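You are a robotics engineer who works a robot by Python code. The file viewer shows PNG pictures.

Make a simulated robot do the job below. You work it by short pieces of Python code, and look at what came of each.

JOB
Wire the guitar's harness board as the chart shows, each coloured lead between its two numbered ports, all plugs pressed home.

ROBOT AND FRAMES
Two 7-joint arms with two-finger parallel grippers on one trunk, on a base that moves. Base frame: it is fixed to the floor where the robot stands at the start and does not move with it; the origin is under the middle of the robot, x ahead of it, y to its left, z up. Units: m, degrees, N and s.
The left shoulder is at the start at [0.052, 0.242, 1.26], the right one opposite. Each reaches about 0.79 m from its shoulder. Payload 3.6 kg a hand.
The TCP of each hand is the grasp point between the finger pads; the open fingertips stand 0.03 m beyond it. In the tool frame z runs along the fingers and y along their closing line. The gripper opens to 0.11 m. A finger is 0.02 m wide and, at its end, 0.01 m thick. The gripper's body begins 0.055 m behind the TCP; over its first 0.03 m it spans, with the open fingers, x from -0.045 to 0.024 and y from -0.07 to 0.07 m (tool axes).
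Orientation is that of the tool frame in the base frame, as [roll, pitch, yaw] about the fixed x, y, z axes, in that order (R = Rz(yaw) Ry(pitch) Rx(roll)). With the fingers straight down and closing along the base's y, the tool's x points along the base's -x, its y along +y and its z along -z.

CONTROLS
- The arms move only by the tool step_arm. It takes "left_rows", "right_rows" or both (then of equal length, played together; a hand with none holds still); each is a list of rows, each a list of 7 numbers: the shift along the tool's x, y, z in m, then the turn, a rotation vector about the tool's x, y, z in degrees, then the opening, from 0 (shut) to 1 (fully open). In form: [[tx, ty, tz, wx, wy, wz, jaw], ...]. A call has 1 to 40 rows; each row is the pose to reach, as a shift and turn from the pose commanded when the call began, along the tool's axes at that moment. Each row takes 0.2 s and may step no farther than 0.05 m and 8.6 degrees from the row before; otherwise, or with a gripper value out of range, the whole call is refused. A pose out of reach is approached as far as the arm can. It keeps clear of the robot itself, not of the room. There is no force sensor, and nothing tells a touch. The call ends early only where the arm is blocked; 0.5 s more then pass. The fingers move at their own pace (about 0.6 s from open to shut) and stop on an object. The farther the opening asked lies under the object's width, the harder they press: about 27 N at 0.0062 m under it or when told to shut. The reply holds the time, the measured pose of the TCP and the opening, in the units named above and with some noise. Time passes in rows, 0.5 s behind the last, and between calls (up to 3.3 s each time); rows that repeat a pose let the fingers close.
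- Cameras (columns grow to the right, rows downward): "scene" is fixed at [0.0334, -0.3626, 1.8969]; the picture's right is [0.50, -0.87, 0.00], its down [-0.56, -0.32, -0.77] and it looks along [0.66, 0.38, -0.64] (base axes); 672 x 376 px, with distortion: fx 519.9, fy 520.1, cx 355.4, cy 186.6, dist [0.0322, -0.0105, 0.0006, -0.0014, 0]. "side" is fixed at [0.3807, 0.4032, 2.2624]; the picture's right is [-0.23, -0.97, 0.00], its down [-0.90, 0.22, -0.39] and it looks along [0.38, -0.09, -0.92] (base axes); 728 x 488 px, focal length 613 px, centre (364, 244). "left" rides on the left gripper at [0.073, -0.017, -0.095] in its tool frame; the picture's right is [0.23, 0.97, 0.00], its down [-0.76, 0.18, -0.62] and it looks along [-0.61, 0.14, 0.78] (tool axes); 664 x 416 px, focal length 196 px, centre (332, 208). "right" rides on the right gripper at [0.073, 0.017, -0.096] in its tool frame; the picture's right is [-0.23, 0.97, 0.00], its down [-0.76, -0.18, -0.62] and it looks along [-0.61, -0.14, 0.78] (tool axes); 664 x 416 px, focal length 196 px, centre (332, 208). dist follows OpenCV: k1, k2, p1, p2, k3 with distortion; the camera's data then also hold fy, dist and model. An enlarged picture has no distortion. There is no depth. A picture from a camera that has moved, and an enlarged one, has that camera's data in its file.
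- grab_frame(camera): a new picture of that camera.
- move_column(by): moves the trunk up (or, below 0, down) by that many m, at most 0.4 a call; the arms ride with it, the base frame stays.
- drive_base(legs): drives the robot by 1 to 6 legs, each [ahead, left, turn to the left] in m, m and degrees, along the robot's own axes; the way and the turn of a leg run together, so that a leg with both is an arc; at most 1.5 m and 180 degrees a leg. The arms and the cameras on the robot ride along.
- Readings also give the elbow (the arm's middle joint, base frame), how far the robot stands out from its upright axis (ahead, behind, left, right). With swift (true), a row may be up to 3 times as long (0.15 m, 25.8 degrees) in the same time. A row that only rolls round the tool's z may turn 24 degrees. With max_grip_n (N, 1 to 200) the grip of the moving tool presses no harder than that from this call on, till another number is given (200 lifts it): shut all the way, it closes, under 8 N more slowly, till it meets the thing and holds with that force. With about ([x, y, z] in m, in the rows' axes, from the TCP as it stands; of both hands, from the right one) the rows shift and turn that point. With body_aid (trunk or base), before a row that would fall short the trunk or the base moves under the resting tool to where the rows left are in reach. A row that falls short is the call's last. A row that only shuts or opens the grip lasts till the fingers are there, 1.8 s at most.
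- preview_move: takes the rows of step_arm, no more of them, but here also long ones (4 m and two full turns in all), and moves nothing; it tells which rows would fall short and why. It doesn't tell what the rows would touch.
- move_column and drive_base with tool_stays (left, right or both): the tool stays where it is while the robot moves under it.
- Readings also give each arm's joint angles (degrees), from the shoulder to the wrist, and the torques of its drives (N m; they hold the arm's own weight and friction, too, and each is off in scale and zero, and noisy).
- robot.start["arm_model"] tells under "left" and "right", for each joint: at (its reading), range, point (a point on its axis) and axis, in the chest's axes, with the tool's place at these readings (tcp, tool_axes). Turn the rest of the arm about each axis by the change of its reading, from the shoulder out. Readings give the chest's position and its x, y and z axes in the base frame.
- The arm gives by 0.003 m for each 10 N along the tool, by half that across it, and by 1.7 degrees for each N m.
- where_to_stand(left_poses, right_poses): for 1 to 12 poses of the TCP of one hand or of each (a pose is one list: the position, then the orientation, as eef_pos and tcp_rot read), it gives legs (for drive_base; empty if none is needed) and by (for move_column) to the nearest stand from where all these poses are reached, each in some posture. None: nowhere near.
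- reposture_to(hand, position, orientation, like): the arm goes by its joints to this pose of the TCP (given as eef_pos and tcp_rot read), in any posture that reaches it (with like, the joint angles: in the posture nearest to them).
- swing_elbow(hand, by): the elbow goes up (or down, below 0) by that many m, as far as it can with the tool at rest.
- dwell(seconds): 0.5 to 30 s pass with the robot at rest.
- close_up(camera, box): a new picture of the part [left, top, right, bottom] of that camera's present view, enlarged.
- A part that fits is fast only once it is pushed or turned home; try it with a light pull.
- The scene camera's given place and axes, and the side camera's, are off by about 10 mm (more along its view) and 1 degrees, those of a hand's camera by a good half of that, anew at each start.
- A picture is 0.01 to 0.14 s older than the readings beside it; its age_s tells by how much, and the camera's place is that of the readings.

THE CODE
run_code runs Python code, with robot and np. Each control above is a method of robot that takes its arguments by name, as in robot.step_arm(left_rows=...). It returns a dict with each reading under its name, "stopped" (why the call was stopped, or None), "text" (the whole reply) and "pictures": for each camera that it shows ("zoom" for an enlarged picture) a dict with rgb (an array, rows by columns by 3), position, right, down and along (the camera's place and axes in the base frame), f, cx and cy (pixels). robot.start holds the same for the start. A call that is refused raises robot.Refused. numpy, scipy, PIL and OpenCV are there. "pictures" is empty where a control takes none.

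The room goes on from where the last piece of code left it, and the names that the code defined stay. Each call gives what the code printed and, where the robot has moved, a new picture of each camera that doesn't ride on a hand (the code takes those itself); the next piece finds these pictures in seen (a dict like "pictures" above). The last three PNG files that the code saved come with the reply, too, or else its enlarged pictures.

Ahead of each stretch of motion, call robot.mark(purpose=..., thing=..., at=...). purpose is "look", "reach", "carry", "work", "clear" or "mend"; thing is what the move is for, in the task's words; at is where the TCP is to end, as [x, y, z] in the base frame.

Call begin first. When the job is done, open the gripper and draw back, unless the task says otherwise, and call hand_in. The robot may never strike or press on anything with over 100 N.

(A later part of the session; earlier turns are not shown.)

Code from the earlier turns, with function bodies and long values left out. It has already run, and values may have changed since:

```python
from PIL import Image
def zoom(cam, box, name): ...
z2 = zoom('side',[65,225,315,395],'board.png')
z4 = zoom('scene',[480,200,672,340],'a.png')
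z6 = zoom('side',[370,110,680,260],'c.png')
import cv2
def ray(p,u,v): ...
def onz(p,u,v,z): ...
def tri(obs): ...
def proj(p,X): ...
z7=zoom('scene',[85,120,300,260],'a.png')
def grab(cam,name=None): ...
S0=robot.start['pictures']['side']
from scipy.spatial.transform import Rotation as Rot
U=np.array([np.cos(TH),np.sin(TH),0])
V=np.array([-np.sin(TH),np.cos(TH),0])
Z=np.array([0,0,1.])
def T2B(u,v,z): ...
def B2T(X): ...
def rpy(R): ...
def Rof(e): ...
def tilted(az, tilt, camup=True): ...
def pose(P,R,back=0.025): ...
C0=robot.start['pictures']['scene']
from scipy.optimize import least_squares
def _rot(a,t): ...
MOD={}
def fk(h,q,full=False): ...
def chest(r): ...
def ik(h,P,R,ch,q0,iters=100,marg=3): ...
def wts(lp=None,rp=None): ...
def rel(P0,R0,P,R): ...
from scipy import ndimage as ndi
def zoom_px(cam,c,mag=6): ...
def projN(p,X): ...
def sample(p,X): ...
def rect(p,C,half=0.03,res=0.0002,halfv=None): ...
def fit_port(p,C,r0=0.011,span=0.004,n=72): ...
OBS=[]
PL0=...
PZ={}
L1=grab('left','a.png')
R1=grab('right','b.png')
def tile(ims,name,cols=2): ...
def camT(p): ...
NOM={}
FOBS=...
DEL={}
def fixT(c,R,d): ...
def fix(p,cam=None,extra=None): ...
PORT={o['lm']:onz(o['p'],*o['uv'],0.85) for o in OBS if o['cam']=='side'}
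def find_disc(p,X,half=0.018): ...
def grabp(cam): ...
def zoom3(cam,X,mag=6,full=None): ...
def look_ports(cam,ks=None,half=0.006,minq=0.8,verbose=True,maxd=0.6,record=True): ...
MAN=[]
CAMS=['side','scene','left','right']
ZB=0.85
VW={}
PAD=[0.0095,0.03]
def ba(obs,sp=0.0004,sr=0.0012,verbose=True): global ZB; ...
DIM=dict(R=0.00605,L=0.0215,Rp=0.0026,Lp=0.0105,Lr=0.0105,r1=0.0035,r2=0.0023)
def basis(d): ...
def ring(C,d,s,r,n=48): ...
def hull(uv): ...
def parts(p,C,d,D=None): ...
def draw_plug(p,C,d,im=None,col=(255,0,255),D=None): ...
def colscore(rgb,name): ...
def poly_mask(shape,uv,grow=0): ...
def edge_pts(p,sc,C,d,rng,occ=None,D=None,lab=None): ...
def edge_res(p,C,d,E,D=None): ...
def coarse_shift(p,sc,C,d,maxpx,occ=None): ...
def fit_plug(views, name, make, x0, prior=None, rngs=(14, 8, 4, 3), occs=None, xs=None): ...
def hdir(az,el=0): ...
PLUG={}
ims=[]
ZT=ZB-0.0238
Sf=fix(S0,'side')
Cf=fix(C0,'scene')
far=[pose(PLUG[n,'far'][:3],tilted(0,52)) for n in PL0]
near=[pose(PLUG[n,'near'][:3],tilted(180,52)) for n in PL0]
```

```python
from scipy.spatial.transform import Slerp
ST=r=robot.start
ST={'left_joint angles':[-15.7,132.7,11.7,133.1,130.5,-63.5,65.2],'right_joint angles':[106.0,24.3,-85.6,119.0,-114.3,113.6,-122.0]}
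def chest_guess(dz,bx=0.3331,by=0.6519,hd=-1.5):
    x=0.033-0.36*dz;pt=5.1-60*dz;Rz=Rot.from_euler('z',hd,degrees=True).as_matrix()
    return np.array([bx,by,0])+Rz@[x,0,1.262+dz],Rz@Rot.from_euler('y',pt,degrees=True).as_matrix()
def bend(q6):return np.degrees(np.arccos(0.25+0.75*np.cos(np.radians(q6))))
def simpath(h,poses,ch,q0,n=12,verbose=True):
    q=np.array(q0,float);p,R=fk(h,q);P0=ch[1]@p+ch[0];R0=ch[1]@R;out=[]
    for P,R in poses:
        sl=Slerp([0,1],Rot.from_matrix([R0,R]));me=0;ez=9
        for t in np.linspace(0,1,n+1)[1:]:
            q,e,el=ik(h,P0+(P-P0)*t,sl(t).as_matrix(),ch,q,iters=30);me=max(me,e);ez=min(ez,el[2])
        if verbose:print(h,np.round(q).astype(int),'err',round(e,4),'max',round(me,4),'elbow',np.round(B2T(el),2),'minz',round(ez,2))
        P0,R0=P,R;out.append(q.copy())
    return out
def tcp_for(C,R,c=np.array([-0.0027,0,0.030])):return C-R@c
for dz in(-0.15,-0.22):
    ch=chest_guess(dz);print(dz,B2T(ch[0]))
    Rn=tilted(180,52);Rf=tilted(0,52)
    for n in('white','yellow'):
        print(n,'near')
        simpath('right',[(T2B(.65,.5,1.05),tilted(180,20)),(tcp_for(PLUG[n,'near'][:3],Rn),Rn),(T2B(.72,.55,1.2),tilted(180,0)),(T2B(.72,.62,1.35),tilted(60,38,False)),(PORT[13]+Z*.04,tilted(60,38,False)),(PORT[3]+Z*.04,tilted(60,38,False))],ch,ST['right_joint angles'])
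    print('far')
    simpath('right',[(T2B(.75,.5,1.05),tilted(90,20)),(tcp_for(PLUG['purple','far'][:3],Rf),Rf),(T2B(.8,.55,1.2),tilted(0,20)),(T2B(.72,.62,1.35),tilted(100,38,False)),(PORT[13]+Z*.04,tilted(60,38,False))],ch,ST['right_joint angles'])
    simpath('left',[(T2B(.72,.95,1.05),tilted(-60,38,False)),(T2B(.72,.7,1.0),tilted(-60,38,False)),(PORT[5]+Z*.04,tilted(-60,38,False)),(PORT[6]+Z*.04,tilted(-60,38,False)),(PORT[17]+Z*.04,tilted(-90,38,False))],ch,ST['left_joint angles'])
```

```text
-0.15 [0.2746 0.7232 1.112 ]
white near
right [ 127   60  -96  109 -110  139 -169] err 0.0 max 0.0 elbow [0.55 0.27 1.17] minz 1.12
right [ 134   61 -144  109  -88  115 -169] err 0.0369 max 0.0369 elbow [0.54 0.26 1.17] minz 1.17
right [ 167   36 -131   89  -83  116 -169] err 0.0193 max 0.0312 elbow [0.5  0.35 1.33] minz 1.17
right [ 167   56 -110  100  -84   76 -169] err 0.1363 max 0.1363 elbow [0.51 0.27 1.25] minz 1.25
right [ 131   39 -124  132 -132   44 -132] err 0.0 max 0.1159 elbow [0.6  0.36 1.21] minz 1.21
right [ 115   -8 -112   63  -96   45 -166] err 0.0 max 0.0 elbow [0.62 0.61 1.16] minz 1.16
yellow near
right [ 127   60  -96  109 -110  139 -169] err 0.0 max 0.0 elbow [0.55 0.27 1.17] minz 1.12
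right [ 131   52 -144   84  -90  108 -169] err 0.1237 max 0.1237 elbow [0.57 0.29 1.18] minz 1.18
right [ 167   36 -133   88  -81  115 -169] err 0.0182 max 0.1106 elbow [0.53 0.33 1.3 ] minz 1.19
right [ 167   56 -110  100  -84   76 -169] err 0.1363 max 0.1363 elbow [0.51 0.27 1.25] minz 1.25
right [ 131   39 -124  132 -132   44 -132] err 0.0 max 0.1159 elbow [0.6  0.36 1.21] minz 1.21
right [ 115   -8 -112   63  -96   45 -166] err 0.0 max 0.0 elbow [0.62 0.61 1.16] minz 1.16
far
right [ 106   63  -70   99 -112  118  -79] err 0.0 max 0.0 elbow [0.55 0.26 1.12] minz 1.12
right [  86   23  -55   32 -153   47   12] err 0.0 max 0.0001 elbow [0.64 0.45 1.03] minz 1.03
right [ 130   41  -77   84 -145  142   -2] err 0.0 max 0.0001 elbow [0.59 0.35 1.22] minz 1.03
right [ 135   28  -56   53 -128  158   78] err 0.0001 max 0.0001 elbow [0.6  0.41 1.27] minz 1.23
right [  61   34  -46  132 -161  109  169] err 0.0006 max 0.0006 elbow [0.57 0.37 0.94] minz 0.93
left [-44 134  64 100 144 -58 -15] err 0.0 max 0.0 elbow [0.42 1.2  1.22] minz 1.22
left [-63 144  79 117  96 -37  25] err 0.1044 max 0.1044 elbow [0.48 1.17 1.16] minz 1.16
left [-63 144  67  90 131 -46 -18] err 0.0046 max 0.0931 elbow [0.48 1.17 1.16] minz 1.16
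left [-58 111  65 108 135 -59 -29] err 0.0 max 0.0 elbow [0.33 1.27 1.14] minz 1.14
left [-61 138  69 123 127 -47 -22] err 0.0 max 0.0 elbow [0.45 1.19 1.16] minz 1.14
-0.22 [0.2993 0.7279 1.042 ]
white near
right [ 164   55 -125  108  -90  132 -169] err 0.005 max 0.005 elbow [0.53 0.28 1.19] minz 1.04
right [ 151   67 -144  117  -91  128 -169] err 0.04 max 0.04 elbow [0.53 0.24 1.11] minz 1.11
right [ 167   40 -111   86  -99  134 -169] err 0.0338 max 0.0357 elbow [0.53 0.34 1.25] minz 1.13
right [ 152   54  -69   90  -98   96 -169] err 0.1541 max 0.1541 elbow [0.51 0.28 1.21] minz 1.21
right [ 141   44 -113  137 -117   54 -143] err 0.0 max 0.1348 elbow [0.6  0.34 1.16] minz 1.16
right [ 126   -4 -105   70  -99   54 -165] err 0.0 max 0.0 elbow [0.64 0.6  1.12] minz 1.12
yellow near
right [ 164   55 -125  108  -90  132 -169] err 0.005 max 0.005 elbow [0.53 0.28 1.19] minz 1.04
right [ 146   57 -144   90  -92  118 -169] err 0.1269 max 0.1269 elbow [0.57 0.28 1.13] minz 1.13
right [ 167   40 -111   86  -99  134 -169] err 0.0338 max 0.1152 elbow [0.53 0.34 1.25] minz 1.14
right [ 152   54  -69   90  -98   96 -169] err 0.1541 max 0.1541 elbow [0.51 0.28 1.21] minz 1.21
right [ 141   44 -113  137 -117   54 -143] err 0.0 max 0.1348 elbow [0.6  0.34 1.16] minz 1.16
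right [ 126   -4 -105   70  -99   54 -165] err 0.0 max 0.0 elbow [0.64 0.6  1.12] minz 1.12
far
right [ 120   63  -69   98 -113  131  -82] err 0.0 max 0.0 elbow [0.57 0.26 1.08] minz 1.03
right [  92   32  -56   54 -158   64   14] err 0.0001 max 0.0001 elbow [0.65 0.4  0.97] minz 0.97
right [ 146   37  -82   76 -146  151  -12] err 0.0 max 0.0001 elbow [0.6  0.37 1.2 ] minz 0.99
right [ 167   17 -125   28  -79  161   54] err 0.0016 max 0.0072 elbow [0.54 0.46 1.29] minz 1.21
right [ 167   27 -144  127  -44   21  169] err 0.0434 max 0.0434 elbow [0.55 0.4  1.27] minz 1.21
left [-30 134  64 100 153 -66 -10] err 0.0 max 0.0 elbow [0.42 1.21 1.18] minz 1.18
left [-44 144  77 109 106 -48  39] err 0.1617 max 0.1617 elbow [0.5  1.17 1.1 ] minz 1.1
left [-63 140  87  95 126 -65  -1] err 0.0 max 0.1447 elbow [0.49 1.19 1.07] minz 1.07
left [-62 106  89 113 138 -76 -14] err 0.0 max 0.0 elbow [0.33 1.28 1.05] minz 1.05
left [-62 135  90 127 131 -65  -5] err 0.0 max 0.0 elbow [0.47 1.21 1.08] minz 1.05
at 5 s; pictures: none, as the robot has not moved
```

```python
ZC={}
for h in MOD:
    p,R,pts,axs=fk(h,np.zeros(7),True);S=pts[1];W=pts[5];g=np.arange(8,150,0.25)
    Ws=np.array([pts[3]+_rot(axs[3],np.radians(t))@(W-pts[3]) for t in g]);D_=np.linalg.norm(Ws-S,axis=1);i0=np.argmax(D_)
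    ZC[h]=dict(S=S,E=pts[3],W=W,ax=axs,R=R,w=R.T@(W-p),g=g[i0:],D=D_[i0:])
def sub1(a,p,q):
    p=p-a*(a@p);q=q-a*(a@q);return np.arctan2(a@np.cross(p,q),p@q)
def dec3(a1,a2,a3,R):
    p=a3;q=R@a3;c=a1@a2;al=(c*(a2@p)-a1@q)/(c*c-1);be=(c*(a1@q)-a2@p)/(c*c-1);n=np.cross(a1,a2);g2=(1-al*al-be*be-2*al*be*c)/(n@n)
    if g2<0:return []
    o=[]
    for s in(1,-1):
        z=al*a1+be*a2+s*np.sqrt(g2)*n;t2=sub1(a2,p,z);t1=sub1(a1,z,q);R3=(_rot(a1,t1)@_rot(a2,t2)).T@R;v=basis(a3)[0];o.append(np.degrees([t1,t2,sub1(a3,v,R3@v)]))
    return o
def aik(h,P,R,ch,psi):
    # psi: 0 elbow down, 90 elbow outward, 180 up
    z=ZC[h];c,Rc=ch;Pl=Rc.T@(P-c);Rl=Rc.T@R;W=Pl+Rl@z['w'];d=W-z['S'];L=np.linalg.norm(d)
    if L>z['D'][0] or L<z['D'][-1]:return []
    q4=np.interp(-L,-z['D'],z['g']);R4=_rot(z['ax'][3],np.radians(q4));W0=z['E']+R4@(z['W']-z['E'])-z['S'];a0=W0/np.linalg.norm(W0);e0=z['E']-z['S'];e0=e0-a0*(a0@e0);e0/=np.linalg.norm(e0)
    a=d/L;dn=Rc.T@(-Z);dn=dn-a*(a@dn);dn/=np.linalg.norm(dn);e=_rot(a,np.radians(psi)*(1 if h=='left' else -1))@dn
    Rs=np.column_stack([a,e,np.cross(a,e)])@np.column_stack([a0,e0,np.cross(a0,e0)]).T;el=Rc@(z['S']+Rs@(z['E']-z['S']))+c
    o=[]
    for s in dec3(*z['ax'][:3],Rs):
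        for w in dec3(*z['ax'][4:],(Rs@R4).T@Rl@z['R'].T):
            q=np.r_[s,q4,w];m=MOD[h]['rng'];o.append((q,float(np.min(np.minimum(q-m[:,0],m[:,1]-q))),el))
    return o
def scan(h,P,R,ch,label='',psis=range(30,171,20),minel=0.96):
    print(label)
    for br in(1,-1):
        s=''
        for ps in psis:
            for q,m,el in aik(h,P,R,ch,ps):
                if abs(q[1])<90 and np.sign(q[5])==br and m>2 and el[2]>minel:s+=' %d:%s'%(ps,','.join('%d'%x for x in q))
        print('   ',br,s)
ch=chest_guess(-0.2)
for h in('right',):
    scan(h,tcp_for(PLUG['white','near'][:3],Rn),Rn,ch,'white near')
    scan(h,tcp_for(PLUG['pink','near'][:3],Rn),Rn,ch,'pink near')
    scan(h,tcp_for(PLUG['white','far'][:3],Rf),Rf,ch,'white far')
    scan(h,tcp_for(PLUG['orange','far'][:3],Rf),Rf,ch,'orange far')
    scan(h,T2B(.72,.6,1.38),tilted(90,38,False),ch,'hang')
    scan(h,T2B(.72,.6,1.38),tilted(60,90),ch,'hang2')
    for k,az in[(13,90),(13,45),(3,60),(8,60),(16,60),(18,90)]:
        R=tilted(az,38,False);scan(h,tcp_for(PORT[k]+Z*.012,R),R,ch,'port %d az %d'%(k,az))
h='left'
for k,az in[(5,-45),(5,-90),(1,-45),(6,-45),(6,-90),(14,-45),(17,-90)]:
    R=tilted(az,38,False);scan(h,tcp_for(PORT[k]+Z*.012,R),R,ch,'L port %d az %d'%(k,az))
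scan(h,T2B(.72,.66,1.0),tilted(-70,38,False),ch,'catch')
```

```text
white near
    1 
    -1 
pink near
    1  110:120,49,-118,79,-111,154,153 130:133,41,-143,79,-85,135,158
    -1  110:120,49,-118,79,-159,-154,105
white far
    1  70:84,49,-58,69,-150,61,16 90:101,52,-87,69,-138,50,30 110:118,49,-117,69,-126,38,43 130:130,42,-143,69,-116,25,56
    -1  70:84,49,-58,69,62,-61,-130 90:101,52,-87,69,68,-50,-123 110:118,49,-117,69,73,-38,-116 130:130,42,-143,69,76,-25,-110
orange far
    1  110:123,45,-119,100,-156,65,70 130:137,35,-142,100,-149,52,89
    -1  70:80,45,-60,100,55,-89,-93 90:101,49,-89,100,58,-78,-83 110:123,45,-119,100,59,-65,-73 130:137,35,-142,100,58,-52,-62
hang
    1  110:166,18,-121,26,-83,157,63
    -1  110:166,18,-121,26,-126,-157,20
hang2
    1  30:114,44,-23,101,-113,83,-8 50:127,56,-47,101,-94,63,-3 70:154,62,-84,101,-71,45,-6
    -1  30:114,44,-23,101,114,-83,-140 50:127,56,-47,101,120,-63,-148 70:154,62,-84,101,132,-45,-162
port 13 az 90
    1  70:84,48,-58,126,-114,86,148 90:111,53,-89,126,-98,63,155 110:138,49,-120,126,-79,42,154 130:155,37,-143,126,-46,24,136
    -1  70:84,48,-58,126,115,-86,19 90:111,53,-89,126,116,-63,9 110:138,49,-120,126,122,-42,-3 130:155,37,-143,126,145,-24,-31
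port 13 az 45
    1 
    -1 
port 3 az 60
    1  90:109,0,-88,76,-125,68,-167 110:121,0,-104,76,-107,53,-160 130:132,-5,-119,76,-85,38,-157 150:141,-12,-134,76,-55,25,-167
    -1  50:87,-6,-56,76,76,-96,47 70:97,-1,-72,76,84,-83,49 90:109,0,-88,76,92,-68,50 110:121,0,-104,76,101,-53,48 130:132,-5,-119,76,113,-38,41 150:141,-12,-134,76,137,-25,25
port 8 az 60
    1  70:95,-2,-74,99,-158,98,-163 90:109,0,-87,99,-141,81,-147 110:124,-1,-100,99,-126,63,-134 130:138,-5,-113,99,-111,45,-123 150:150,-13,-125,99,-96,26,-116
    -1  70:95,-2,-74,99,82,-98,76 90:109,0,-87,99,85,-81,78 110:124,-1,-100,99,88,-63,79 130:138,-5,-113,99,91,-45,79 150:150,-13,-125,99,96,-26,77
port 16 az 60
    1  70:89,43,-61,105,-127,84,163
    -1  70:89,43,-61,105,100,-84,32 90:110,47,-89,105,103,-63,27 110:132,44,-118,105,110,-44,20 130:147,34,-140,105,126,-26,5
port 18 az 90
    1  110:132,35,-109,134,-104,42,-167 130:150,26,-128,134,-91,20,-161 150:163,14,-142,134,39,2,82
    -1  70:88,34,-65,134,103,-88,43 90:110,38,-87,134,100,-65,38 110:132,35,-109,134,97,-42,34 130:150,26,-128,134,98,-20,28 150:163,14,-142,134,-139,-2,-96
L port 5 az -45
    1  70:90,40,-62,104,-125,83,159 90:110,44,-89,104,-107,63,168 130:145,31,-138,104,-61,26,163
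    -1  70:90,40,-62,104,102,-83,28 90:110,44,-89,104,106,-63,23 110:130,40,-116,104,113,-44,15 130:145,31,-138,104,132,-26,-2
L port 5 az -90
    1  50:85,24,-44,74,-127,120,82 70:96,31,-66,74,-103,102,89 90:109,33,-89,74,-80,88,89 110:123,31,-113,74,-57,76,84 130:134,24,-134,74,-33,70,74
    -1  50:85,24,-44,74,134,-120,-15 70:96,31,-66,74,140,-102,-26 90:109,33,-89,74,151,-88,-38
L port 1 az -45
    1  70:86,55,-56,93,-111,85,132 90:111,59,-91,93,-90,67,136 110:135,54,-126,93,-66,50,132
    -1  70:86,55,-56,93,118,-85,2 90:111,59,-91,93,126,-67,-7 110:135,54,-126,93,140,-50,-21
L port 6 az -45
    1  70:57,71,-27,120,-110,86,139 90:120,79,-99,120,-92,64,144
    -1  70:57,71,-27,120,120,-86,10 90:120,79,-99,120,122,-64,0
L port 6 az -90
    1  70:82,60,-51,94,-102,114,75 90:112,65,-92,94,-80,96,76 110:141,59,-132,94,-59,83,70
    -1  70:82,60,-51,94,153,-114,-28 90:112,65,-92,94,158,-96,-44
L port 14 az -45
    1  70:95,17,-69,89,-133,82,168 150:145,2,-142,89,-28,19,156
    -1  70:95,17,-69,89,93,-82,36 90:109,20,-88,89,100,-64,33 110:123,18,-108,89,108,-47,28 130:136,12,-126,89,123,-31,17 150:145,2,-142,89,160,-19,-14
L port 17 az -90
    1  70:86,44,-60,126,-105,89,131 90:110,48,-88,126,-87,67,134 110:135,45,-117,126,-66,47,128 130:153,34,-138,126,-33,33,107
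    -1  70:86,44,-60,126,127,-89,4 90:110,48,-88,126,129,-67,-9 110:135,45,-117,126,138,-47,-26
catch
    1  50:90,-3,-52,89,-144,107,145 70:102,3,-67,89,-123,88,157 90:115,7,-83,89,-103,70,163 110:129,6,-99,89,-81,53,164 130:142,2,-115,89,-53,39,155 150:153,-4,-130,89,-15,31,131 170:162,-14,-143,89,23,35,101
    -1  50:90,-3,-52,89,103,-107,33 70:102,3,-67,89,108,-88,29 90:115,7,-83,89,115,-70,22 110:129,6,-99,89,127,-53,12 130:142,2,-115,89,146,-39,-4 170:162,-14,-143,89,-138,-35,-60
at 5 s; pictures: none, as the robot has not moved
```

```python
HS=('left','right');CMD={};JAW={'left':1.0,'right':1.0};LAST={}
def tool_from_cam(p,h):
    c,Rc=camT(p);R=Rc@NOM[h][1].T;return c-R@NOM[h][0],R
def tcp(h): return tool_from_cam(grabp(h),h)
def sync(hs=HS):
    for h in hs:CMD[h]=tcp(h)
def azt(R):
    z=R[:,2];return round(np.degrees(np.arctan2(z@V,z@U)),1),round(np.degrees(np.arccos(-z[2])),1)
def report(r,hs=HS):
    LAST.update({k:v for k,v in r.items() if k!='pictures'})
    if r.get('stopped'):print('STOPPED',r['stopped'])
    for h in hs:
        P,R=tcp(h);s=''
        if h in CMD:s='dev %s mm %.2f deg'%(np.round(B2T(P-CMD[h][0])*1000,1),np.degrees(Rot.from_matrix(R@CMD[h][1].T).magnitude()))
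        print(h,B2T(P),azt(R),'w',r[h+'_width'],s,'q',np.round(r[h+'_joint angles']).astype(int),'el',np.round(B2T(r[h+'_elbow']),2))
def dense(P0,R0,j0,wps,smooth=0.6):
    Ps=[P0];Qs=[Rot.from_matrix(R0).as_quat()];Js=[j0];Rp=R0
    for w in wps:
        P,R=np.array(w[0],float),w[1];j=w[2] if len(w)>2 and w[2] is not None else Js[-1];k=w[3] if len(w)>3 else 1.
        L=k*max(np.linalg.norm(P-Ps[-1])/0.05,np.degrees(Rot.from_matrix(Rp.T@R).magnitude())/8.6,1e-3);n=max(2,int(L*40));t=np.arange(1,n+1)/n
        Q=Slerp([0,1],Rot.from_matrix([Rp,R]))(t).as_quat();Pa,ja=Ps[-1],Js[-1]
        for ti,q in zip(t,Q):Ps.append(Pa+(P-Pa)*ti);Qs.append(q*np.sign(q@Qs[-1]));Js.append(ja+(j-ja)*ti)
        Rp=R
    A=np.c_[Ps,Qs,Js];n=len(A);sg=min(smooth*40,n/6)
    if sg>0.5:
        m=min(n-1,int(4*sg));B=np.vstack([2*A[0]-A[m:0:-1],A,2*A[-1]-A[-2:-m-2:-1]]);A2=ndi.gaussian_filter1d(B,sg,axis=0,truncate=m/sg)[m:m+n];A2[0]=A[0];A2[-1]=A[-1];A=A2
    return A
def ease(n,a=0.3):
    t=np.linspace(0,1,2001);v=np.minimum(1,np.minimum(t,1-t)/a);v=0.5-0.5*np.cos(np.pi*v)+0.02;s=np.cumsum(v);s=(s-s[0])/(s[-1]-s[0]);return np.interp(np.arange(1,n+1)/n,t,s)
def plan(left=None,right=None,speed=0.8,n=None,smooth=0.6,a=0.25,nmin=2):
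    W={h:w for h,w in(('left',left),('right',right)) if w};D={h:dense(*CMD[h],JAW[h],W[h],smooth) for h in W}
    if n is None:n=max(nmin,int(np.ceil(max(len(A)/40 for A in D.values())/speed/(1-a))))
    out={}
    for h,A in D.items():
        s=ease(n,a)*(len(A)-1);B=np.stack([np.interp(s,np.arange(len(A)),A[:,k]) for k in range(8)],1)
        out[h]=[(b[:3],Rot.from_quat(b[3:7]).as_matrix(),float(np.clip(b[7],0,1))) for b in B]
    return out
def rows_of(pl,i0=0,i1=None):return {h+'_rows':[[float(x) for x in rel(*CMD[h],P,R)]+[j] for P,R,j in L[i0:i1]] for h,L in pl.items()}
def preview(pl):
    n=len(next(iter(pl.values())));k=int(np.ceil(n/40));p2={h:(L[::-1][::k])[::-1] for h,L in pl.items()};r=robot.preview_move(**rows_of(p2));return r['text']
def run(pl,check=True,quiet=False,**kw):
    n=len(next(iter(pl.values())))
    if check:
        t=preview(pl)
        if 'would' in t:print('NOT RUN',n,t);return None
    for i in range(0,n,40):
        r=robot.step_arm(**rows_of(pl,i,i+40),**kw)
        for h,L in pl.items():e=L[min(n,i+40)-1];CMD[h]=(e[0],e[1]);JAW[h]=e[2]
        if r.get('stopped'):break
    if not quiet or r.get('stopped'):report(r,list(pl))
    else:LAST.update({k:v for k,v in r.items() if k!='pictures'})
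    return r
chn=(np.array([0.3682,0.6525,1.2618]),Rot.from_matrix(np.array([[0.9957,-0.0244,-0.0892],[0.0244,0.9997,-0.0006],[0.0891,-0.0016,0.996]]).T).as_matrix())
PR=T2B(.90,.46,1.07);RR=tilted(0,52);PLf=T2B(.72,.93,1.09);RL=tilted(-60,38,False)
scan('right',PR,RR,chn,'r');scan('left',PLf,RL,chn,'l')
scan('right',PR,RR,chest_guess(-.22),'r');scan('left',PLf,RL,chest_guess(-.22),'l')
```

```text
r
    1  90:83,55,-86,88,-157,59,46 110:105,52,-119,88,-150,48,65
    -1  30:43,28,-11,88,41,-85,-135 50:49,40,-30,88,47,-78,-123 70:62,50,-54,88,52,-70,-111 90:83,55,-86,88,54,-59,-100 110:105,52,-119,88,54,-48,-88
l
    1  30:54,18,-24,88,-156,118,107 50:62,29,-42,88,-133,99,121 70:75,37,-64,88,-112,80,130 90:92,40,-90,88,-91,63,134 110:109,37,-115,88,-67,47,130 130:122,29,-137,88,-35,36,114
    -1  30:54,18,-24,88,103,-118,6 50:62,29,-42,88,107,-99,2 70:75,37,-64,88,113,-80,-3 90:92,40,-90,88,122,-63,-11 110:109,37,-115,88,137,-47,-24
r
    1  70:107,60,-60,103,-154,100,15 90:139,63,-102,103,-137,82,31 110:165,55,-137,103,-121,63,43
    -1  50:88,50,-31,103,84,-118,-103 70:107,60,-60,103,87,-100,-102 90:139,63,-102,103,89,-82,-101 110:165,55,-137,103,92,-63,-102
l
    1  50:102,32,-39,96,-128,123,131 70:115,41,-62,96,-104,101,139 90:134,44,-89,96,-82,83,140 110:154,41,-116,96,-59,68,134
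    -1  30:93,19,-22,96,146,-153,58 50:102,32,-39,96,137,-123,36 70:115,41,-62,96,138,-101,22 90:134,44,-89,96,145,-83,8 110:154,41,-116,96,158,-68,-7
at 5 s; pictures: none, as the robot has not moved
```

```python
robot.mark(purpose='reach',thing='white lead',at=list(PR))
r=robot.reposture_to(hand='right',position=list(PR),orientation=list(rpy(RR)),like=[72,53,-70,88,53,-64,-105]);report(r,['right'])
look_ports('right',verbose=False)
robot.mark(purpose='reach',thing='white lead, hanging plug',at=list(PLf))
r=robot.reposture_to(hand='left',position=list(PLf),orientation=list(rpy(RL)),like=[75,37,-64,88,113,-80,-3]);report(r,['left'])
print(r['stands out'],r['time'])
print(len(look_ports('left',verbose=True)))
grab('left','a.png');grab('right','b.png');
```

```text
right [0.9015 0.4612 1.0703] (np.float64(0.2), np.float64(52.1)) w 0.1099  q [  74   54  -72   89   54  -65 -106] el [0.52 0.28 1.19]
left [0.7195 0.9293 1.0893] (np.float64(-60.0), np.float64(37.9)) w 0.1101  q [ 74  38 -62  89 113 -82  -3] el [0.41 1.17 1.18]
[0.691, 0.31, 0.489, 0.55] 12.8
left 4 [ 0.05 -2.4 ] 10.6 1.0
left 5 [ 0.14 -2.58] 10.59 1.0
left 11 [ 0.33 -2.88] 10.56 1.0
left 12 [-0.37 -3.64] 10.66 1.0
left 13 [-0.3  -4.23] 10.65 1.0
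left 14 [ 0.49 -3.37] 10.61 1.0
left 15 [ 0.55 -3.57] 10.61 1.0
left 16 [ 0.63 -3.85] 10.68 1.0
8
at 13 s; pictures: scene, side, a.png, b.png
```

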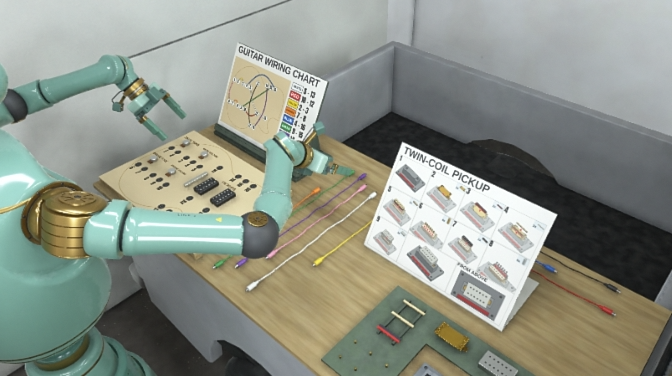

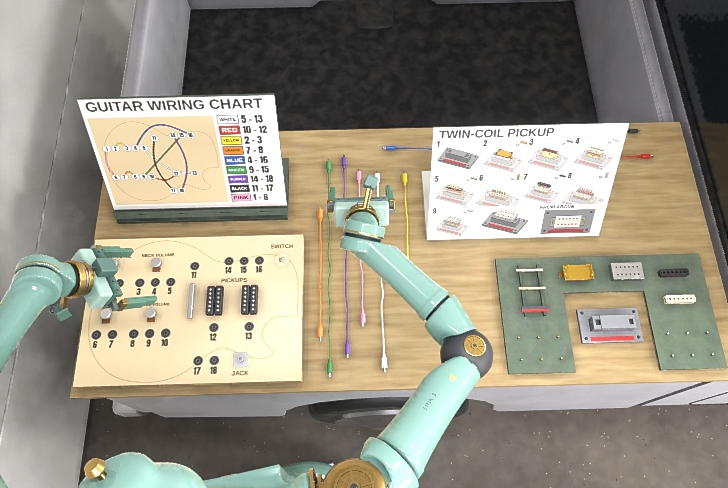

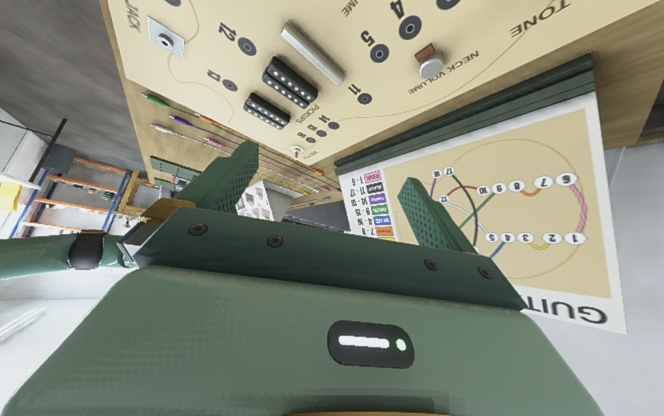

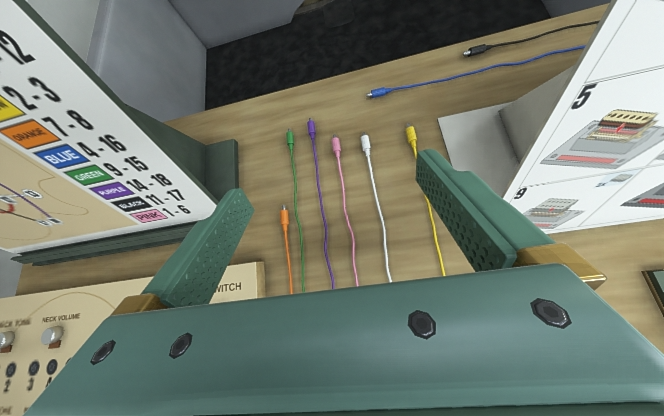

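```python
s=ba(OBS)
def blank():Image.fromarray(np.zeros((8,8,3),np.uint8)).save('a.png')
pf=fix(grabp('right'));print('black left',B2T(onz(pf,478,51,ZB-0.0178)),'blue left',B2T(onz(pf,379,93,ZB-0.0178)))
robot.mark(purpose='reach',thing='white lead',at=list(PR))
r=robot.move_column(by=-0.22,tool_stays='both');report(r);print(r['text'])
CH=chest(r);print(B2T(CH[0]),rpy(CH[1]))
print(look_ports('left',verbose=True).keys());blank()
```

```text
side [ 2.43 -4.59 12.2 ] [-0.22  0.1   0.15] sd [2.86 3.27 2.24] rms 0.12
scene [-2.83 -5.85  0.5 ] [0.82 0.25 0.39] sd [1.98 1.59 2.49] rms 0.23
left [-3.18  7.67 -2.11] [-0.03  0.54 -0.15] sd [0.26 0.46 0.52] rms 0.2
right [ 2.7  -3.63 19.06] [-0.01  0.21 -0.35] sd [0.25 0.5  0.56] rms 0.16
ZB 0.90172 +- 0.00078 pad [0.0094 0.0288] p12 [0.661  0.7999 0.9017] [0.0004 0.0004]
  left3 [-0.45  0.43 -0.13] [-0.01  -0.005 -0.049] 8
  left6 [ 0.33 -0.33 -0.13] [0.007 0.003 0.063] 8
  right4 [-0.02 -0.28 -0.24] [ 0.018 -0.008 -0.018] 11
  right5 [0.07 0.08 0.03] [-0.009  0.016 -0.027] 1
black left [1.1638 0.2165 0.8839] blue left [1.1313 0.379  0.8839]
left [0.7194 0.9309 1.0892] (np.float64(-60.0), np.float64(38.0)) w 0.1101  q [ 114   40  -60   97  139 -103   24] el [0.49 1.2  1.08]
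right [0.9002 0.4602 1.0716] (np.float64(0.1), np.float64(52.1)) w 0.1099  q [ 104   60  -57  104   88 -103 -103] el [0.59 0.27 1.05]
time: 16.6
left_eef_pos: [0.8984, 0.7589, 1.092]
left_tcp_rot: [179.9, 37.8, 107.8]
left_width: 0.1101
left_joint angles: [114.2, 40.5, -60.0, 96.8, 138.8, -103.4, 23.8]
left_joint torques: [12.24, -0.78, 6.11, -0.76, 0.04, 0.33, -0.16]
left_elbow: [0.7262, 1.071, 1.0846]
right_eef_pos: [0.9771, 0.2619, 1.0709]
right_tcp_rot: [179.9, -52.1, -11.7]
right_width: 0.1099
right_joint angles: [104.5, 60.3, -56.8, 103.7, 87.5, -102.6, -102.6]
right_joint torques: [11.91, 0.32, 6.99, 0.14, -0.62, 0.23, -0.08]
right_elbow: [0.6302, 0.1451, 1.0456]
trunk travel left (down, up): [-0.155, 0.608]
robot x, y, heading: [0.333, 0.6517, -1.5]
stands out: [0.692, 0.31, 0.502, 0.576]
chest position: [0.4467, 0.6488, 1.0424]
chest axes: [[0.9517, -0.0233, -0.306], [0.0245, 0.9997, 0.0001], [0.3059, -0.0076, 0.952]]
[0.3008 0.728  1.0424] [ 0.0062 17.8189 -1.4023]
left 4 [-0.85  0.86] 10.49 1.0
left 5 [-0.89  0.97] 10.48 1.0
left 11 [-1.14  1.07] 10.45 1.0
left 12 [-0.79  1.34] 10.53 1.0
left 13 [-0.96  1.61] 10.51 1.0
left 14 [-1.34  1.3 ] 10.49 1.0
left 15 [-1.4   1.46] 10.48 1.0
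left 16 [-1.45  1.53] 10.54 1.0
dict_keys([4, 5, 11, 12, 13, 14, 15, 16])
at 17 s; pictures: scene, side, a.png
```

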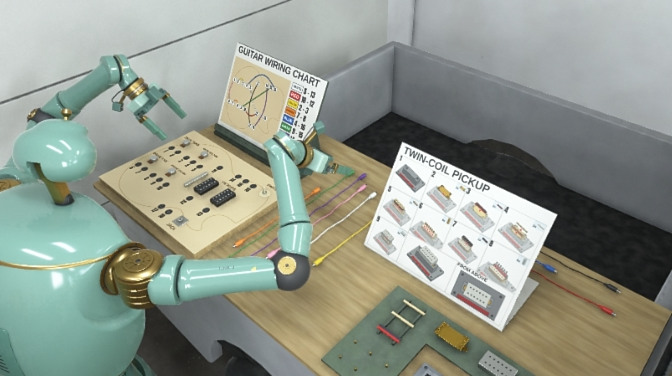

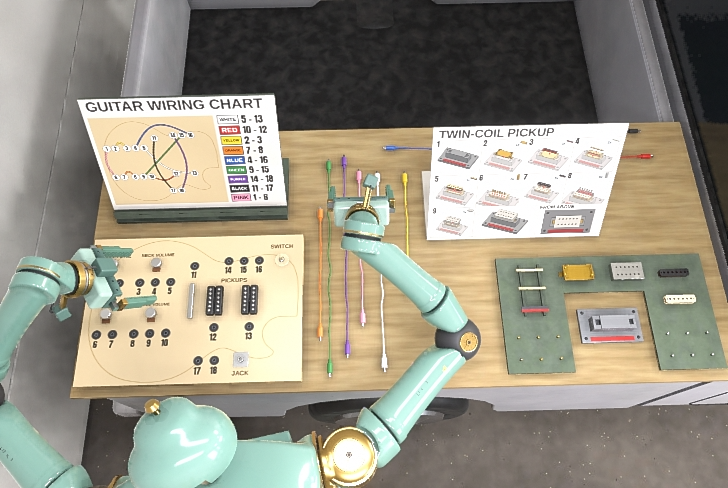

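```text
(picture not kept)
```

```python
s=ba(OBS,sp=0.0007,sr=0.0015)
def refit_table():
    global ZT
    zs=[]
    for (n,e),(X,p,p2) in PZ.items():
        pf=fix(p);p2f=fix(p2);x=PLUG[n,e];z0=ZB-0.0178
        if (n,e) not in PUV:PUV[n,e]=None
        C=onz(pf,*projN(pf,x[:3]),z0);sh,_=coarse_shift(pf,colscore(pf['rgb'],n),C,hdir(x[3]),25);C=onz(pf,*(projN(pf,C)+sh),z0)
        one=(n,e)==('yellow','far')
        y,info=fit_plug([pf] if one else [pf,p2f],n,lambda x:(x[:3],hdir(x[3])),[*C,x[3]],prior=lambda x:[(x[2]-z0)/(0.00002 if one else 0.01)],rngs=(5,3),xs=[1e-3]*3+[.05])
        PLUG[n,e]=y;zs.append(y[2])
    ZT=np.median(zs)-0.006;print('ZT',ZT,ZB-ZT,np.std(zs))
PUV={};refit_table()
def camtool(p,h):
    # the picture with its camera expressed in the tool frame
    c,R=fixT(*NOM[h],DEL[h]);q=dict(p);q.update(position=c,right=R[:,0],down=R[:,1],along=R[:,2]);return q
def finger_boxes(w):
    B=[]
    for s in(1,-1):
        for z0,z1,t in[(0.008,PAD[1],0.009),(-0.055,0.010,0.014)]:
            y=sorted([s*w/2,s*(w/2+t)]);B.append((np.array([-0.0098,y[0],z0]),np.array([0.0098,y[1],z1])))
    B.append((np.array([-0.024,-0.062,-0.09]),np.array([0.024,0.062,-0.055])));return B
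def occ_mask(p,P,R,w,C,grow=2,m=None):
    H,W=p['rgb'].shape[:2];u,v=np.meshgrid(np.arange(W)+.5,np.arange(H)+.5)
    d=(p['along']+((u-p['cx'])/p['f'])[...,None]*p['right']+((v-p['cy'])/p['f'])[...,None]*p['down'])@R;o=R.T@(p['position']-P);dep=(C-p['position'])@p['along']
    m=np.zeros((H,W),bool) if m is None else m
    for i,(lo,hi) in enumerate(finger_boxes(w)):
        Ct=R.T@(C-P)
        if i<4 and abs(Ct[1])<w/2 and np.sign(o[1]-np.sign(lo[1])*w/2)!=np.sign(lo[1]) and Ct[2]<0.045:continue
        t1=(lo-o)/d;t2=(hi-o)/d;tn=np.minimum(t1,t2).max(-1);tf=np.maximum(t1,t2).min(-1);m|=(tn<tf)&(tn>0)&(tn<dep+0.012)
    return cv2.dilate(m.astype(np.uint8),np.ones((2*grow+1,)*2,np.uint8))>0
def show_fit(p,C,d,Es=None,occ=None):
    im=draw_plug(p,C,d)
    if occ is not None:im[occ&~ndi.binary_erosion(occ)]=(0,255,255)
    for e in Es or []:cv2.circle(im,(int(e[1][0]),int(e[1][1])),1,(255,0,0),-1)
    return im
def grasp_pose(C,d,a=52,clear=0.001,along=-0.004,yaw=0):
    az=np.degrees(np.arctan2(d@V,d@U));R=tilted(az+yaw,a);apex=C+d*along+Z*(clear-0.006)
    return apex-R@np.array([-0.0097,0,PAD[1]]),R
sync()
x=PLUG['white','far'];Pg,Rg=grasp_pose(x[:3],hdir(x[3]))
robot.mark(purpose='reach',thing='white lead',at=list(Pg))
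pl=plan(right=[(Pg+Z*0.035-U*0.012,Rg,0.26)]);print(len(pl['right']));r=run(pl)
def see_lying(h,name,C,az,w,full=None,maxpx=40):
    p=zoom3(h,C);pf=fix(p);P,R=tool_from_cam(p,h);oc=occ_mask(pf,P,R,w,C);sc=colscore(pf['rgb'],name)
    sh,q=coarse_shift(pf,sc*~oc,C,hdir(az),maxpx);o,dr=ray(pf,*(projN(pf,C)+sh));C1=o+dr*np.linalg.norm(C-o)
    x,info=fit_plug([pf],name,lambda x:(x[:3],hdir(x[3])),[*C1,az],prior=lambda x:[(x[2]-C[2])/0.005],occs=[oc],xs=[1e-3]*3+[.05])
    print(name,'seen',B2T(x[:3]),'shift mm',np.round(B2T(x[:3]-C)*1000,1),'az',round(np.degrees(x[3]),1),info['n'],round(info['rms'],2))
    return x,(P,R),show_fit(pf,x[:3],hdir(x[3]),info['Es'][0],oc)
xs_,TP,im=see_lying('right','white',x[:3],x[3],r['right_width']);tile([im,grab('right')['rgb']],'a.png')
```

```text
side [ 2.89 -3.55 12.96] [-0.19  0.08  0.18] sd [3.09 3.46 2.83] rms 0.1
scene [-3.27 -4.94  0.84] [0.83 0.27 0.4 ] sd [2.4  1.7  3.26] rms 0.24
left [-3.21  7.23 -1.54] [-0.05  0.55 -0.15] sd [0.29 0.45 0.55] rms 0.12
right [ 2.69 -4.05 19.61] [-0.03  0.21 -0.33] sd [0.29 0.49 0.56] rms 0.11
ZB 0.901 +- 0.00086 pad [0.0094 0.0295] p12 [0.6611 0.7999 0.901 ] [0.0005 0.0006]
  left3 [-0.53  0.59 -0.24] [ 0.003 -0.002 -0.03 ] 8
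  left6 [ 0.64 -0.55 -0.49] [ 0.022 -0.032  0.064] 8
  left7 [-0.03  0.34  0.29] [-0.039  0.046 -0.01 ] 8
  right4 [-0.03 -0.46 -0.18] [ 0.015 -0.012 -0.017] 11
  right5 [0.23 0.28 0.1 ] [-0.016  0.029 -0.048] 1
ZT 0.8771855206943153 0.023818637987740865 0.00013053812356067908
6
right [1.0094 0.4161 0.9387] (np.float64(-0.4), np.float64(51.7)) w 0.029 dev [-0.8 -0.2 -0.3] mm 0.28 deg q [  90   53  -58   78   68  -71 -126] el [0.6  0.3  0.99]
white seen [1.0414 0.4162 0.8883] shift mm [-2.  0.  5.] az -0.1 [80] 0.12
at 18 s; pictures: scene, side, a.png
```

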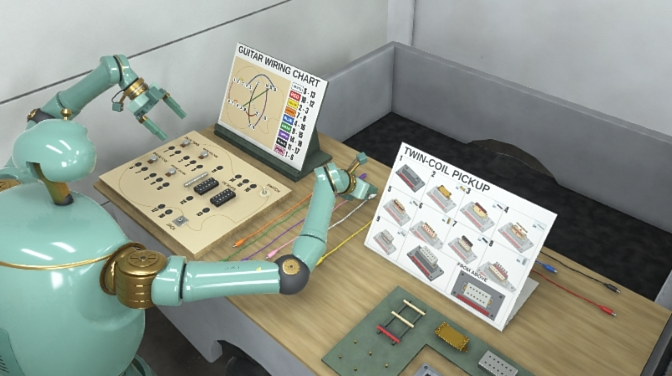

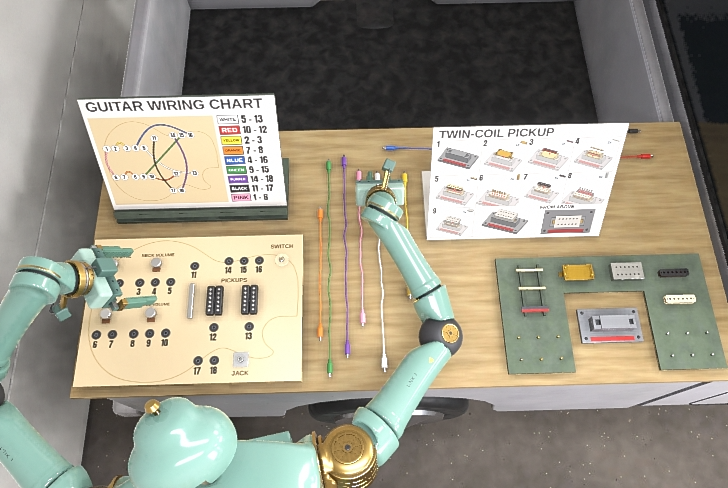

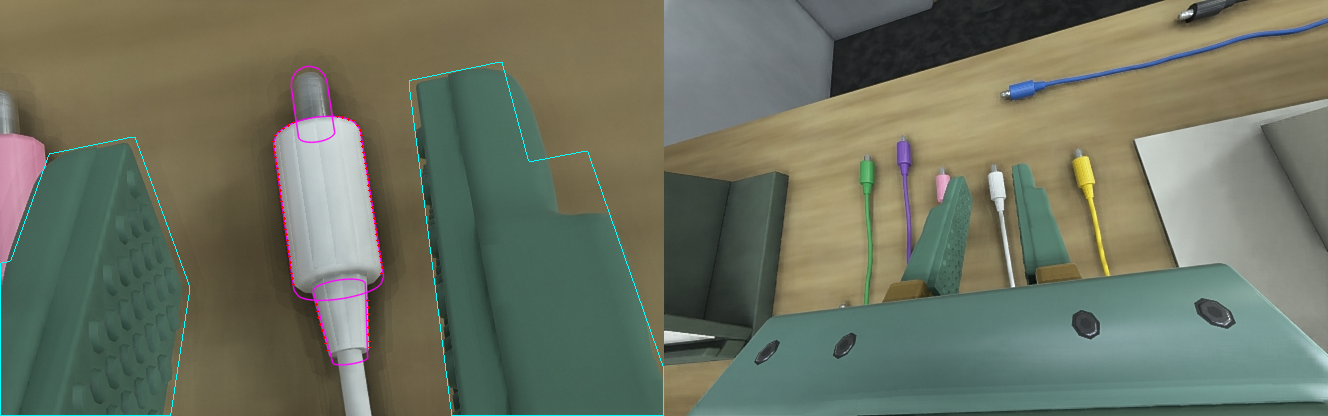

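```python
def plug_ray(h,name,C,az,w,full):
    p=zoom_px(h,proj(fix(full),C));pf=fix(p);P,R=tool_from_cam(p,h);oc=occ_mask(pf,P,R,w,C);sc=colscore(pf['rgb'],name)
    sh,q=coarse_shift(pf,sc*~oc,C,hdir(az),30,);C1=onz(pf,*(projN(pf,C)+sh),C[2])
    x,info=fit_plug([pf],name,lambda x:(np.r_[x[:2],C[2]],hdir(x[2]),dict(DIM,R=DIM['R']+x[3],L=DIM['L']+2*x[3],r1=DIM['r1']+x[3],r2=DIM['r2']+x[3])),[*C1[:2],az,0],occs=[oc],xs=[1e-3]*2+[.05,1e-3],rngs=(8,5,3))
    return np.r_[x[:2],C[2]],x,info,pf,oc
full=grabp('right');ims=[];rays=[]
for n in('green','purple','white','yellow','pink'):
    C=PLUG[n,'far'][:3].copy();C[2]=ZT+0.006
    C1,x,info,pf,oc=plug_ray('right',n,C,PLUG[n,'far'][3],0.029,full);print(n,np.round(B2T(C1-C)*1000,2),round(np.degrees(x[2]),1),round(x[3]*1000,3),info['n'],round(info['rms'],2));ims.append(show_fit(pf,C1,hdir(x[2]),info['Es'][0])[:,150:514]);rays.append((C,C1-pf['position']))
A=np.zeros((3,3));b=np.zeros(3)
for C,d in rays[:4]:
    d=d/np.linalg.norm(d);M=np.eye(3)-np.outer(d,d);A+=M;b+=M@C
o=np.linalg.solve(A,b);print('camera shift',B2T(o-pf['position'])*1000)
tile(ims[:4],'a.png',4)
```

```text
green [0.03 0.57 0.  ] -0.1 0.079 [83] 0.15
purple [0.33 0.63 0.  ] 0.1 0.054 [84] 0.21
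white [0.03 0.61 0.  ] -0.1 0.207 [81] 0.14
yellow [0.15 0.61 0.  ] -0.8 0.165 [87] 0.1
pink [2.75 0.63 0.  ] 0.0 0.036 [27] 0.06
camera shift [-0.1222 -0.5998 -0.02  ]
at 18 s; pictures: a.png
```

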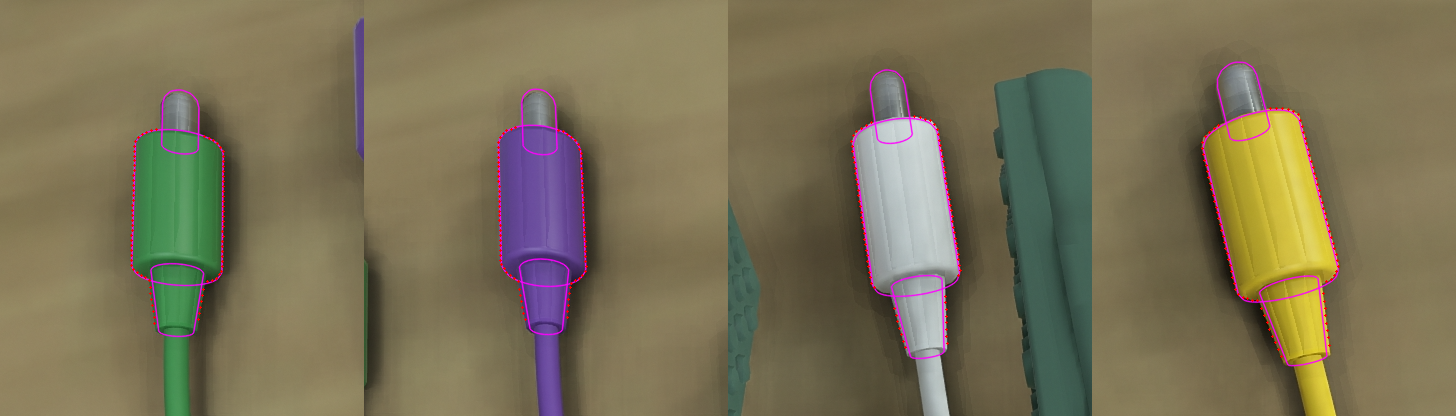

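```python
def parts(p,C,d,D=None):
    D=D or DIM;h=D['L']/2;R=D['R']
    body=np.vstack([ring(C,d,h,R-.0002),ring(C,d,h-.0004,R),ring(C,d,-h+.0012,R),ring(C,d,-h+.0004,R-.0003),ring(C,d,-h,R-.0011)])
    pin=np.vstack([ring(C,d,h,D['Rp'],24)]+[ring(C,d,h+D['Lp']-D['Rp']+D['Rp']*np.sin(t),D['Rp']*np.cos(t),24) for t in(0,.4,.8,1.2,1.5)])
    rel_=np.vstack([ring(C,d,-h,D['r1'],24),ring(C,d,-h-D['Lr'],D['r2'],24)])
    return [projN(p,x) for x in(body,pin,rel_)]
DIM.update(r1=0.0036,r2=0.0024)
def grown(g):return dict(DIM,R=DIM['R']+g,L=DIM['L']+2*g,r1=DIM['r1']+g,r2=DIM['r2']+g)
P,R=tcp('right');CMD['right']=(P+o-pf['position'],R)
C=PLUG['white','far'][:3].copy();C[2]=ZT+.006;d=hdir(PLUG['white','far'][3]);Pg,Rg=grasp_pose(C,d,clear=0.0009)
pl=plan(right=[(Pg+Z*0.012-U*0.002,Rg,0.24),(Pg,Rg,0.22)],n=5);pl['right']+=[(Pg,Rg,0.0)]
r=run(pl);print(r['right_joint torques'])
INH={};INH['right']=(Rg.T@(C-Pg),Rg.T@d);print(INH)
def see_held(h,name,w=0.0115,more=(),C0=None):
    c0,d0=INH[h];p=zoom3(h,CMD[h][0]+CMD[h][1]@c0);pt=camtool(p,h);oc=occ_mask(pt,np.zeros(3),np.eye(3),w,c0)
    mk=lambda x:(np.array([x[0],x[4],x[1]]),np.array([np.sin(x[2]),0,np.cos(x[2])]),grown(x[3]));x0=np.array([c0[0],c0[2],np.arctan2(d0[0],d0[2]),0.0001,0])
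    x,info=fit_plug([pt],name,mk,x0,prior=lambda x:[(x[0]-x0[0])/0.002,(x[1]-x0[1])/0.002,(x[2]-x0[2])/0.1,(x[3]-0.0001)/0.00003,x[4]/0.0002],occs=[oc],xs=[1e-3,1e-3,.05,1e-3,1e-3],rngs=(10,6,3))
    print(h,name,'in hand x,z,y mm',np.round(x[[0,1,4]]*1000,2),'angle',round(np.degrees(x[2]),1),'grow',round(x[3]*1000,2),info['n'],round(info['rms'],2))
    return mk(x)[:2],show_fit(pt,*mk(x)[:2],info['Es'][0],oc),p
f,im,p=see_held('right','white');tile([im,p['rgb']],'a.png')
```

```text
right [1.0237 0.4157 0.905 ] (np.float64(-0.1), np.float64(52.4)) w 0.0104 dev [ 1.5 -0.6  1.1] mm 0.50 deg q [  87   51  -58   74   63  -64 -128] el [0.61 0.31 0.98]
[12.55, 2.47, 5.66, 2.3, 0.03, 0.33, 0.06]
{'right': (array([-0.0032, -0.    ,  0.0295]), array([ 0.6157, -0.    ,  0.788 ]))}
right white in hand x,z,y mm [-3.65 28.67 -0.02] angle 36.6 grow 0.1 [14] 0.1
at 20 s; pictures: scene, side, a.png
```

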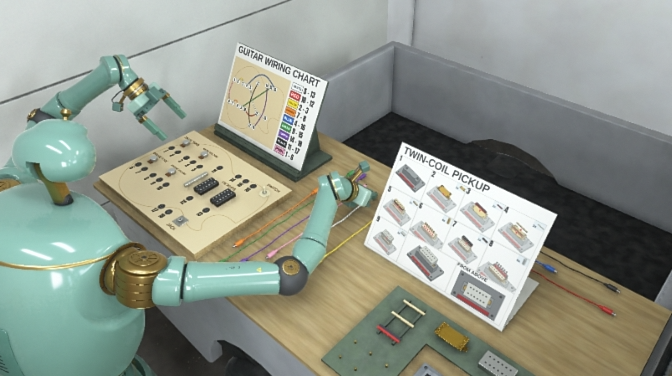

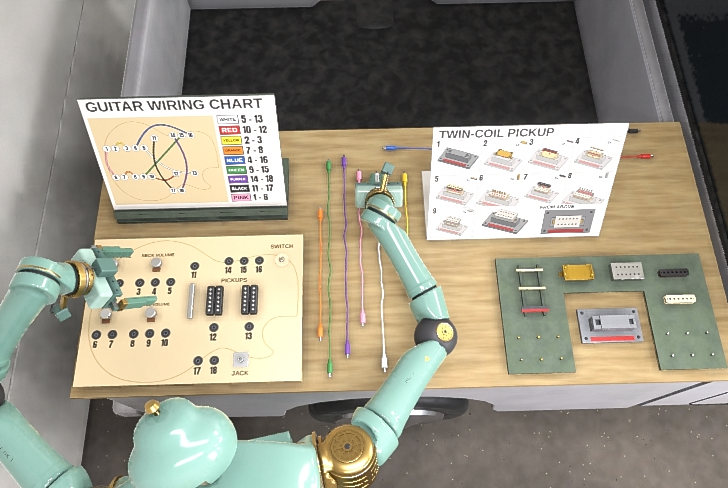

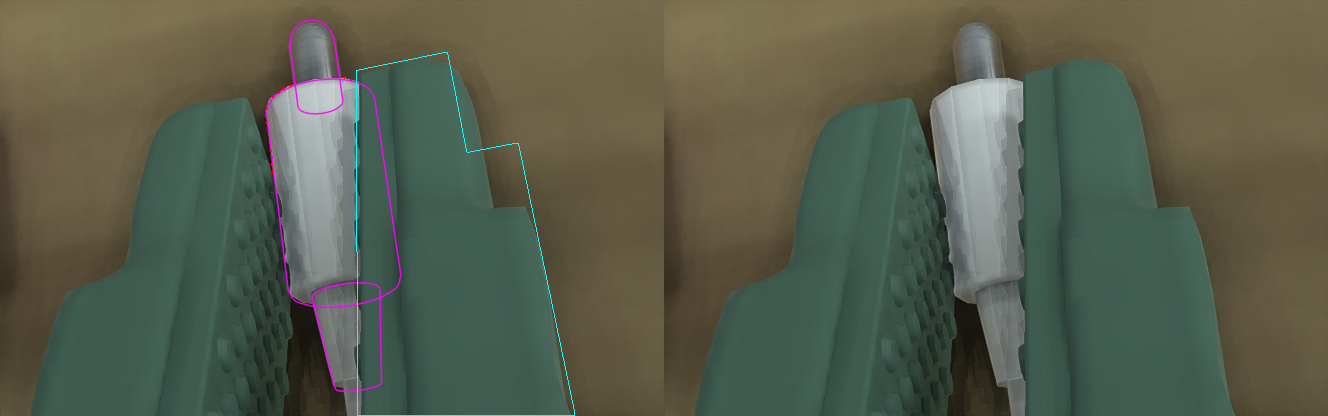

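```python
def at(h,C,R):return np.array(C)-R@INH[h][0],R
wr=[at('right',T2B(1.025,.415,.95),tilted(0,55)),at('right',T2B(.90,.42,1.17),tilted(5,75)),at('right',T2B(.73,.43,1.32),tilted(20,100)),at('right',T2B(.69,.44,1.40),tilted(30,110)),at('right',T2B(.72,.52,1.47),tilted(40,110))]
sync(['left'])
RL=tilted(-70,38,False)
wl=[(T2B(.68,.64,1.06),RL,0.45)]
pl=plan(right=wr,left=wl,speed=0.75,smooth=1.0);print(len(pl['right']));print(preview(pl))
simpath('right',wr,CH,LAST['right_joint angles']);simpath('left',[w[:2] for w in wl],CH,LAST['left_joint angles']);
```

```text
26
every row is in reach
right [  91   55  -56   82   67  -72 -124] err 0.0 max 0.0 elbow [0.6  0.29 1.  ] minz 0.98
right [ 104   71  -46  111   77  -84 -116] err 0.0 max 0.0 elbow [0.54 0.23 1.05] minz 1.0
right [ 112   89  -32  125   90  -64 -123] err 0.0 max 0.0 elbow [0.44 0.19 1.06] minz 1.05
right [ 118   81  -27  117   97  -62 -131] err 0.0001 max 0.0001 elbow [0.48 0.2  1.07] minz 1.06
right [ 130   56  -32  101   95  -70 -133] err 0.0 max 0.0 elbow [0.57 0.28 1.13] minz 1.08
left [117   2 -68  92 119 -89  38] err 0.0 max 0.0 elbow [0.58 1.01 1.1 ] minz 1.08
at 20 s; pictures: scene, side
```

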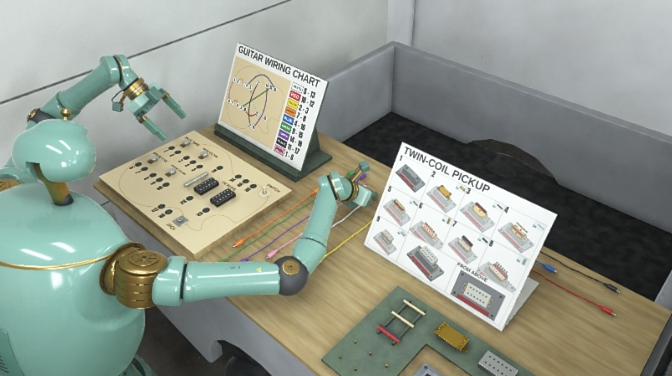

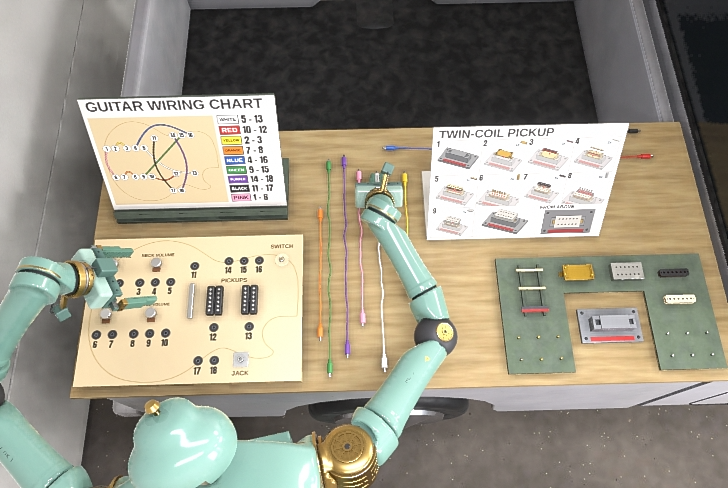

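```python
robot.mark(purpose='carry',thing='white lead',at=list(wr[-1][0]))
r=run(pl,check=False);print(r['time'])
f,im,p=see_held('right','white')
tile([im,grab('left')['rgb']],'a.png')
```

```text
left [0.6812 0.6403 1.0616] (np.float64(-70.2), np.float64(38.2)) w 0.05 dev [1.2 0.3 1.6] mm 0.31 deg q [118   2 -68  91 119 -89  38] el [0.58 1.01 1.1 ]
right [0.6981 0.5023 1.4611] (np.float64(39.8), np.float64(110.2)) w 0.0103 dev [ 0.1  0.8 -1.8] mm 0.31 deg q [ 130   56  -32  102   95  -70 -132] el [0.57 0.28 1.13]
26.0
right white in hand x,z,y mm [-2.42 30.73  0.04] angle 87.2 grow 0.1 [23] 0.53
at 30 s; pictures: scene, side, a.png
```

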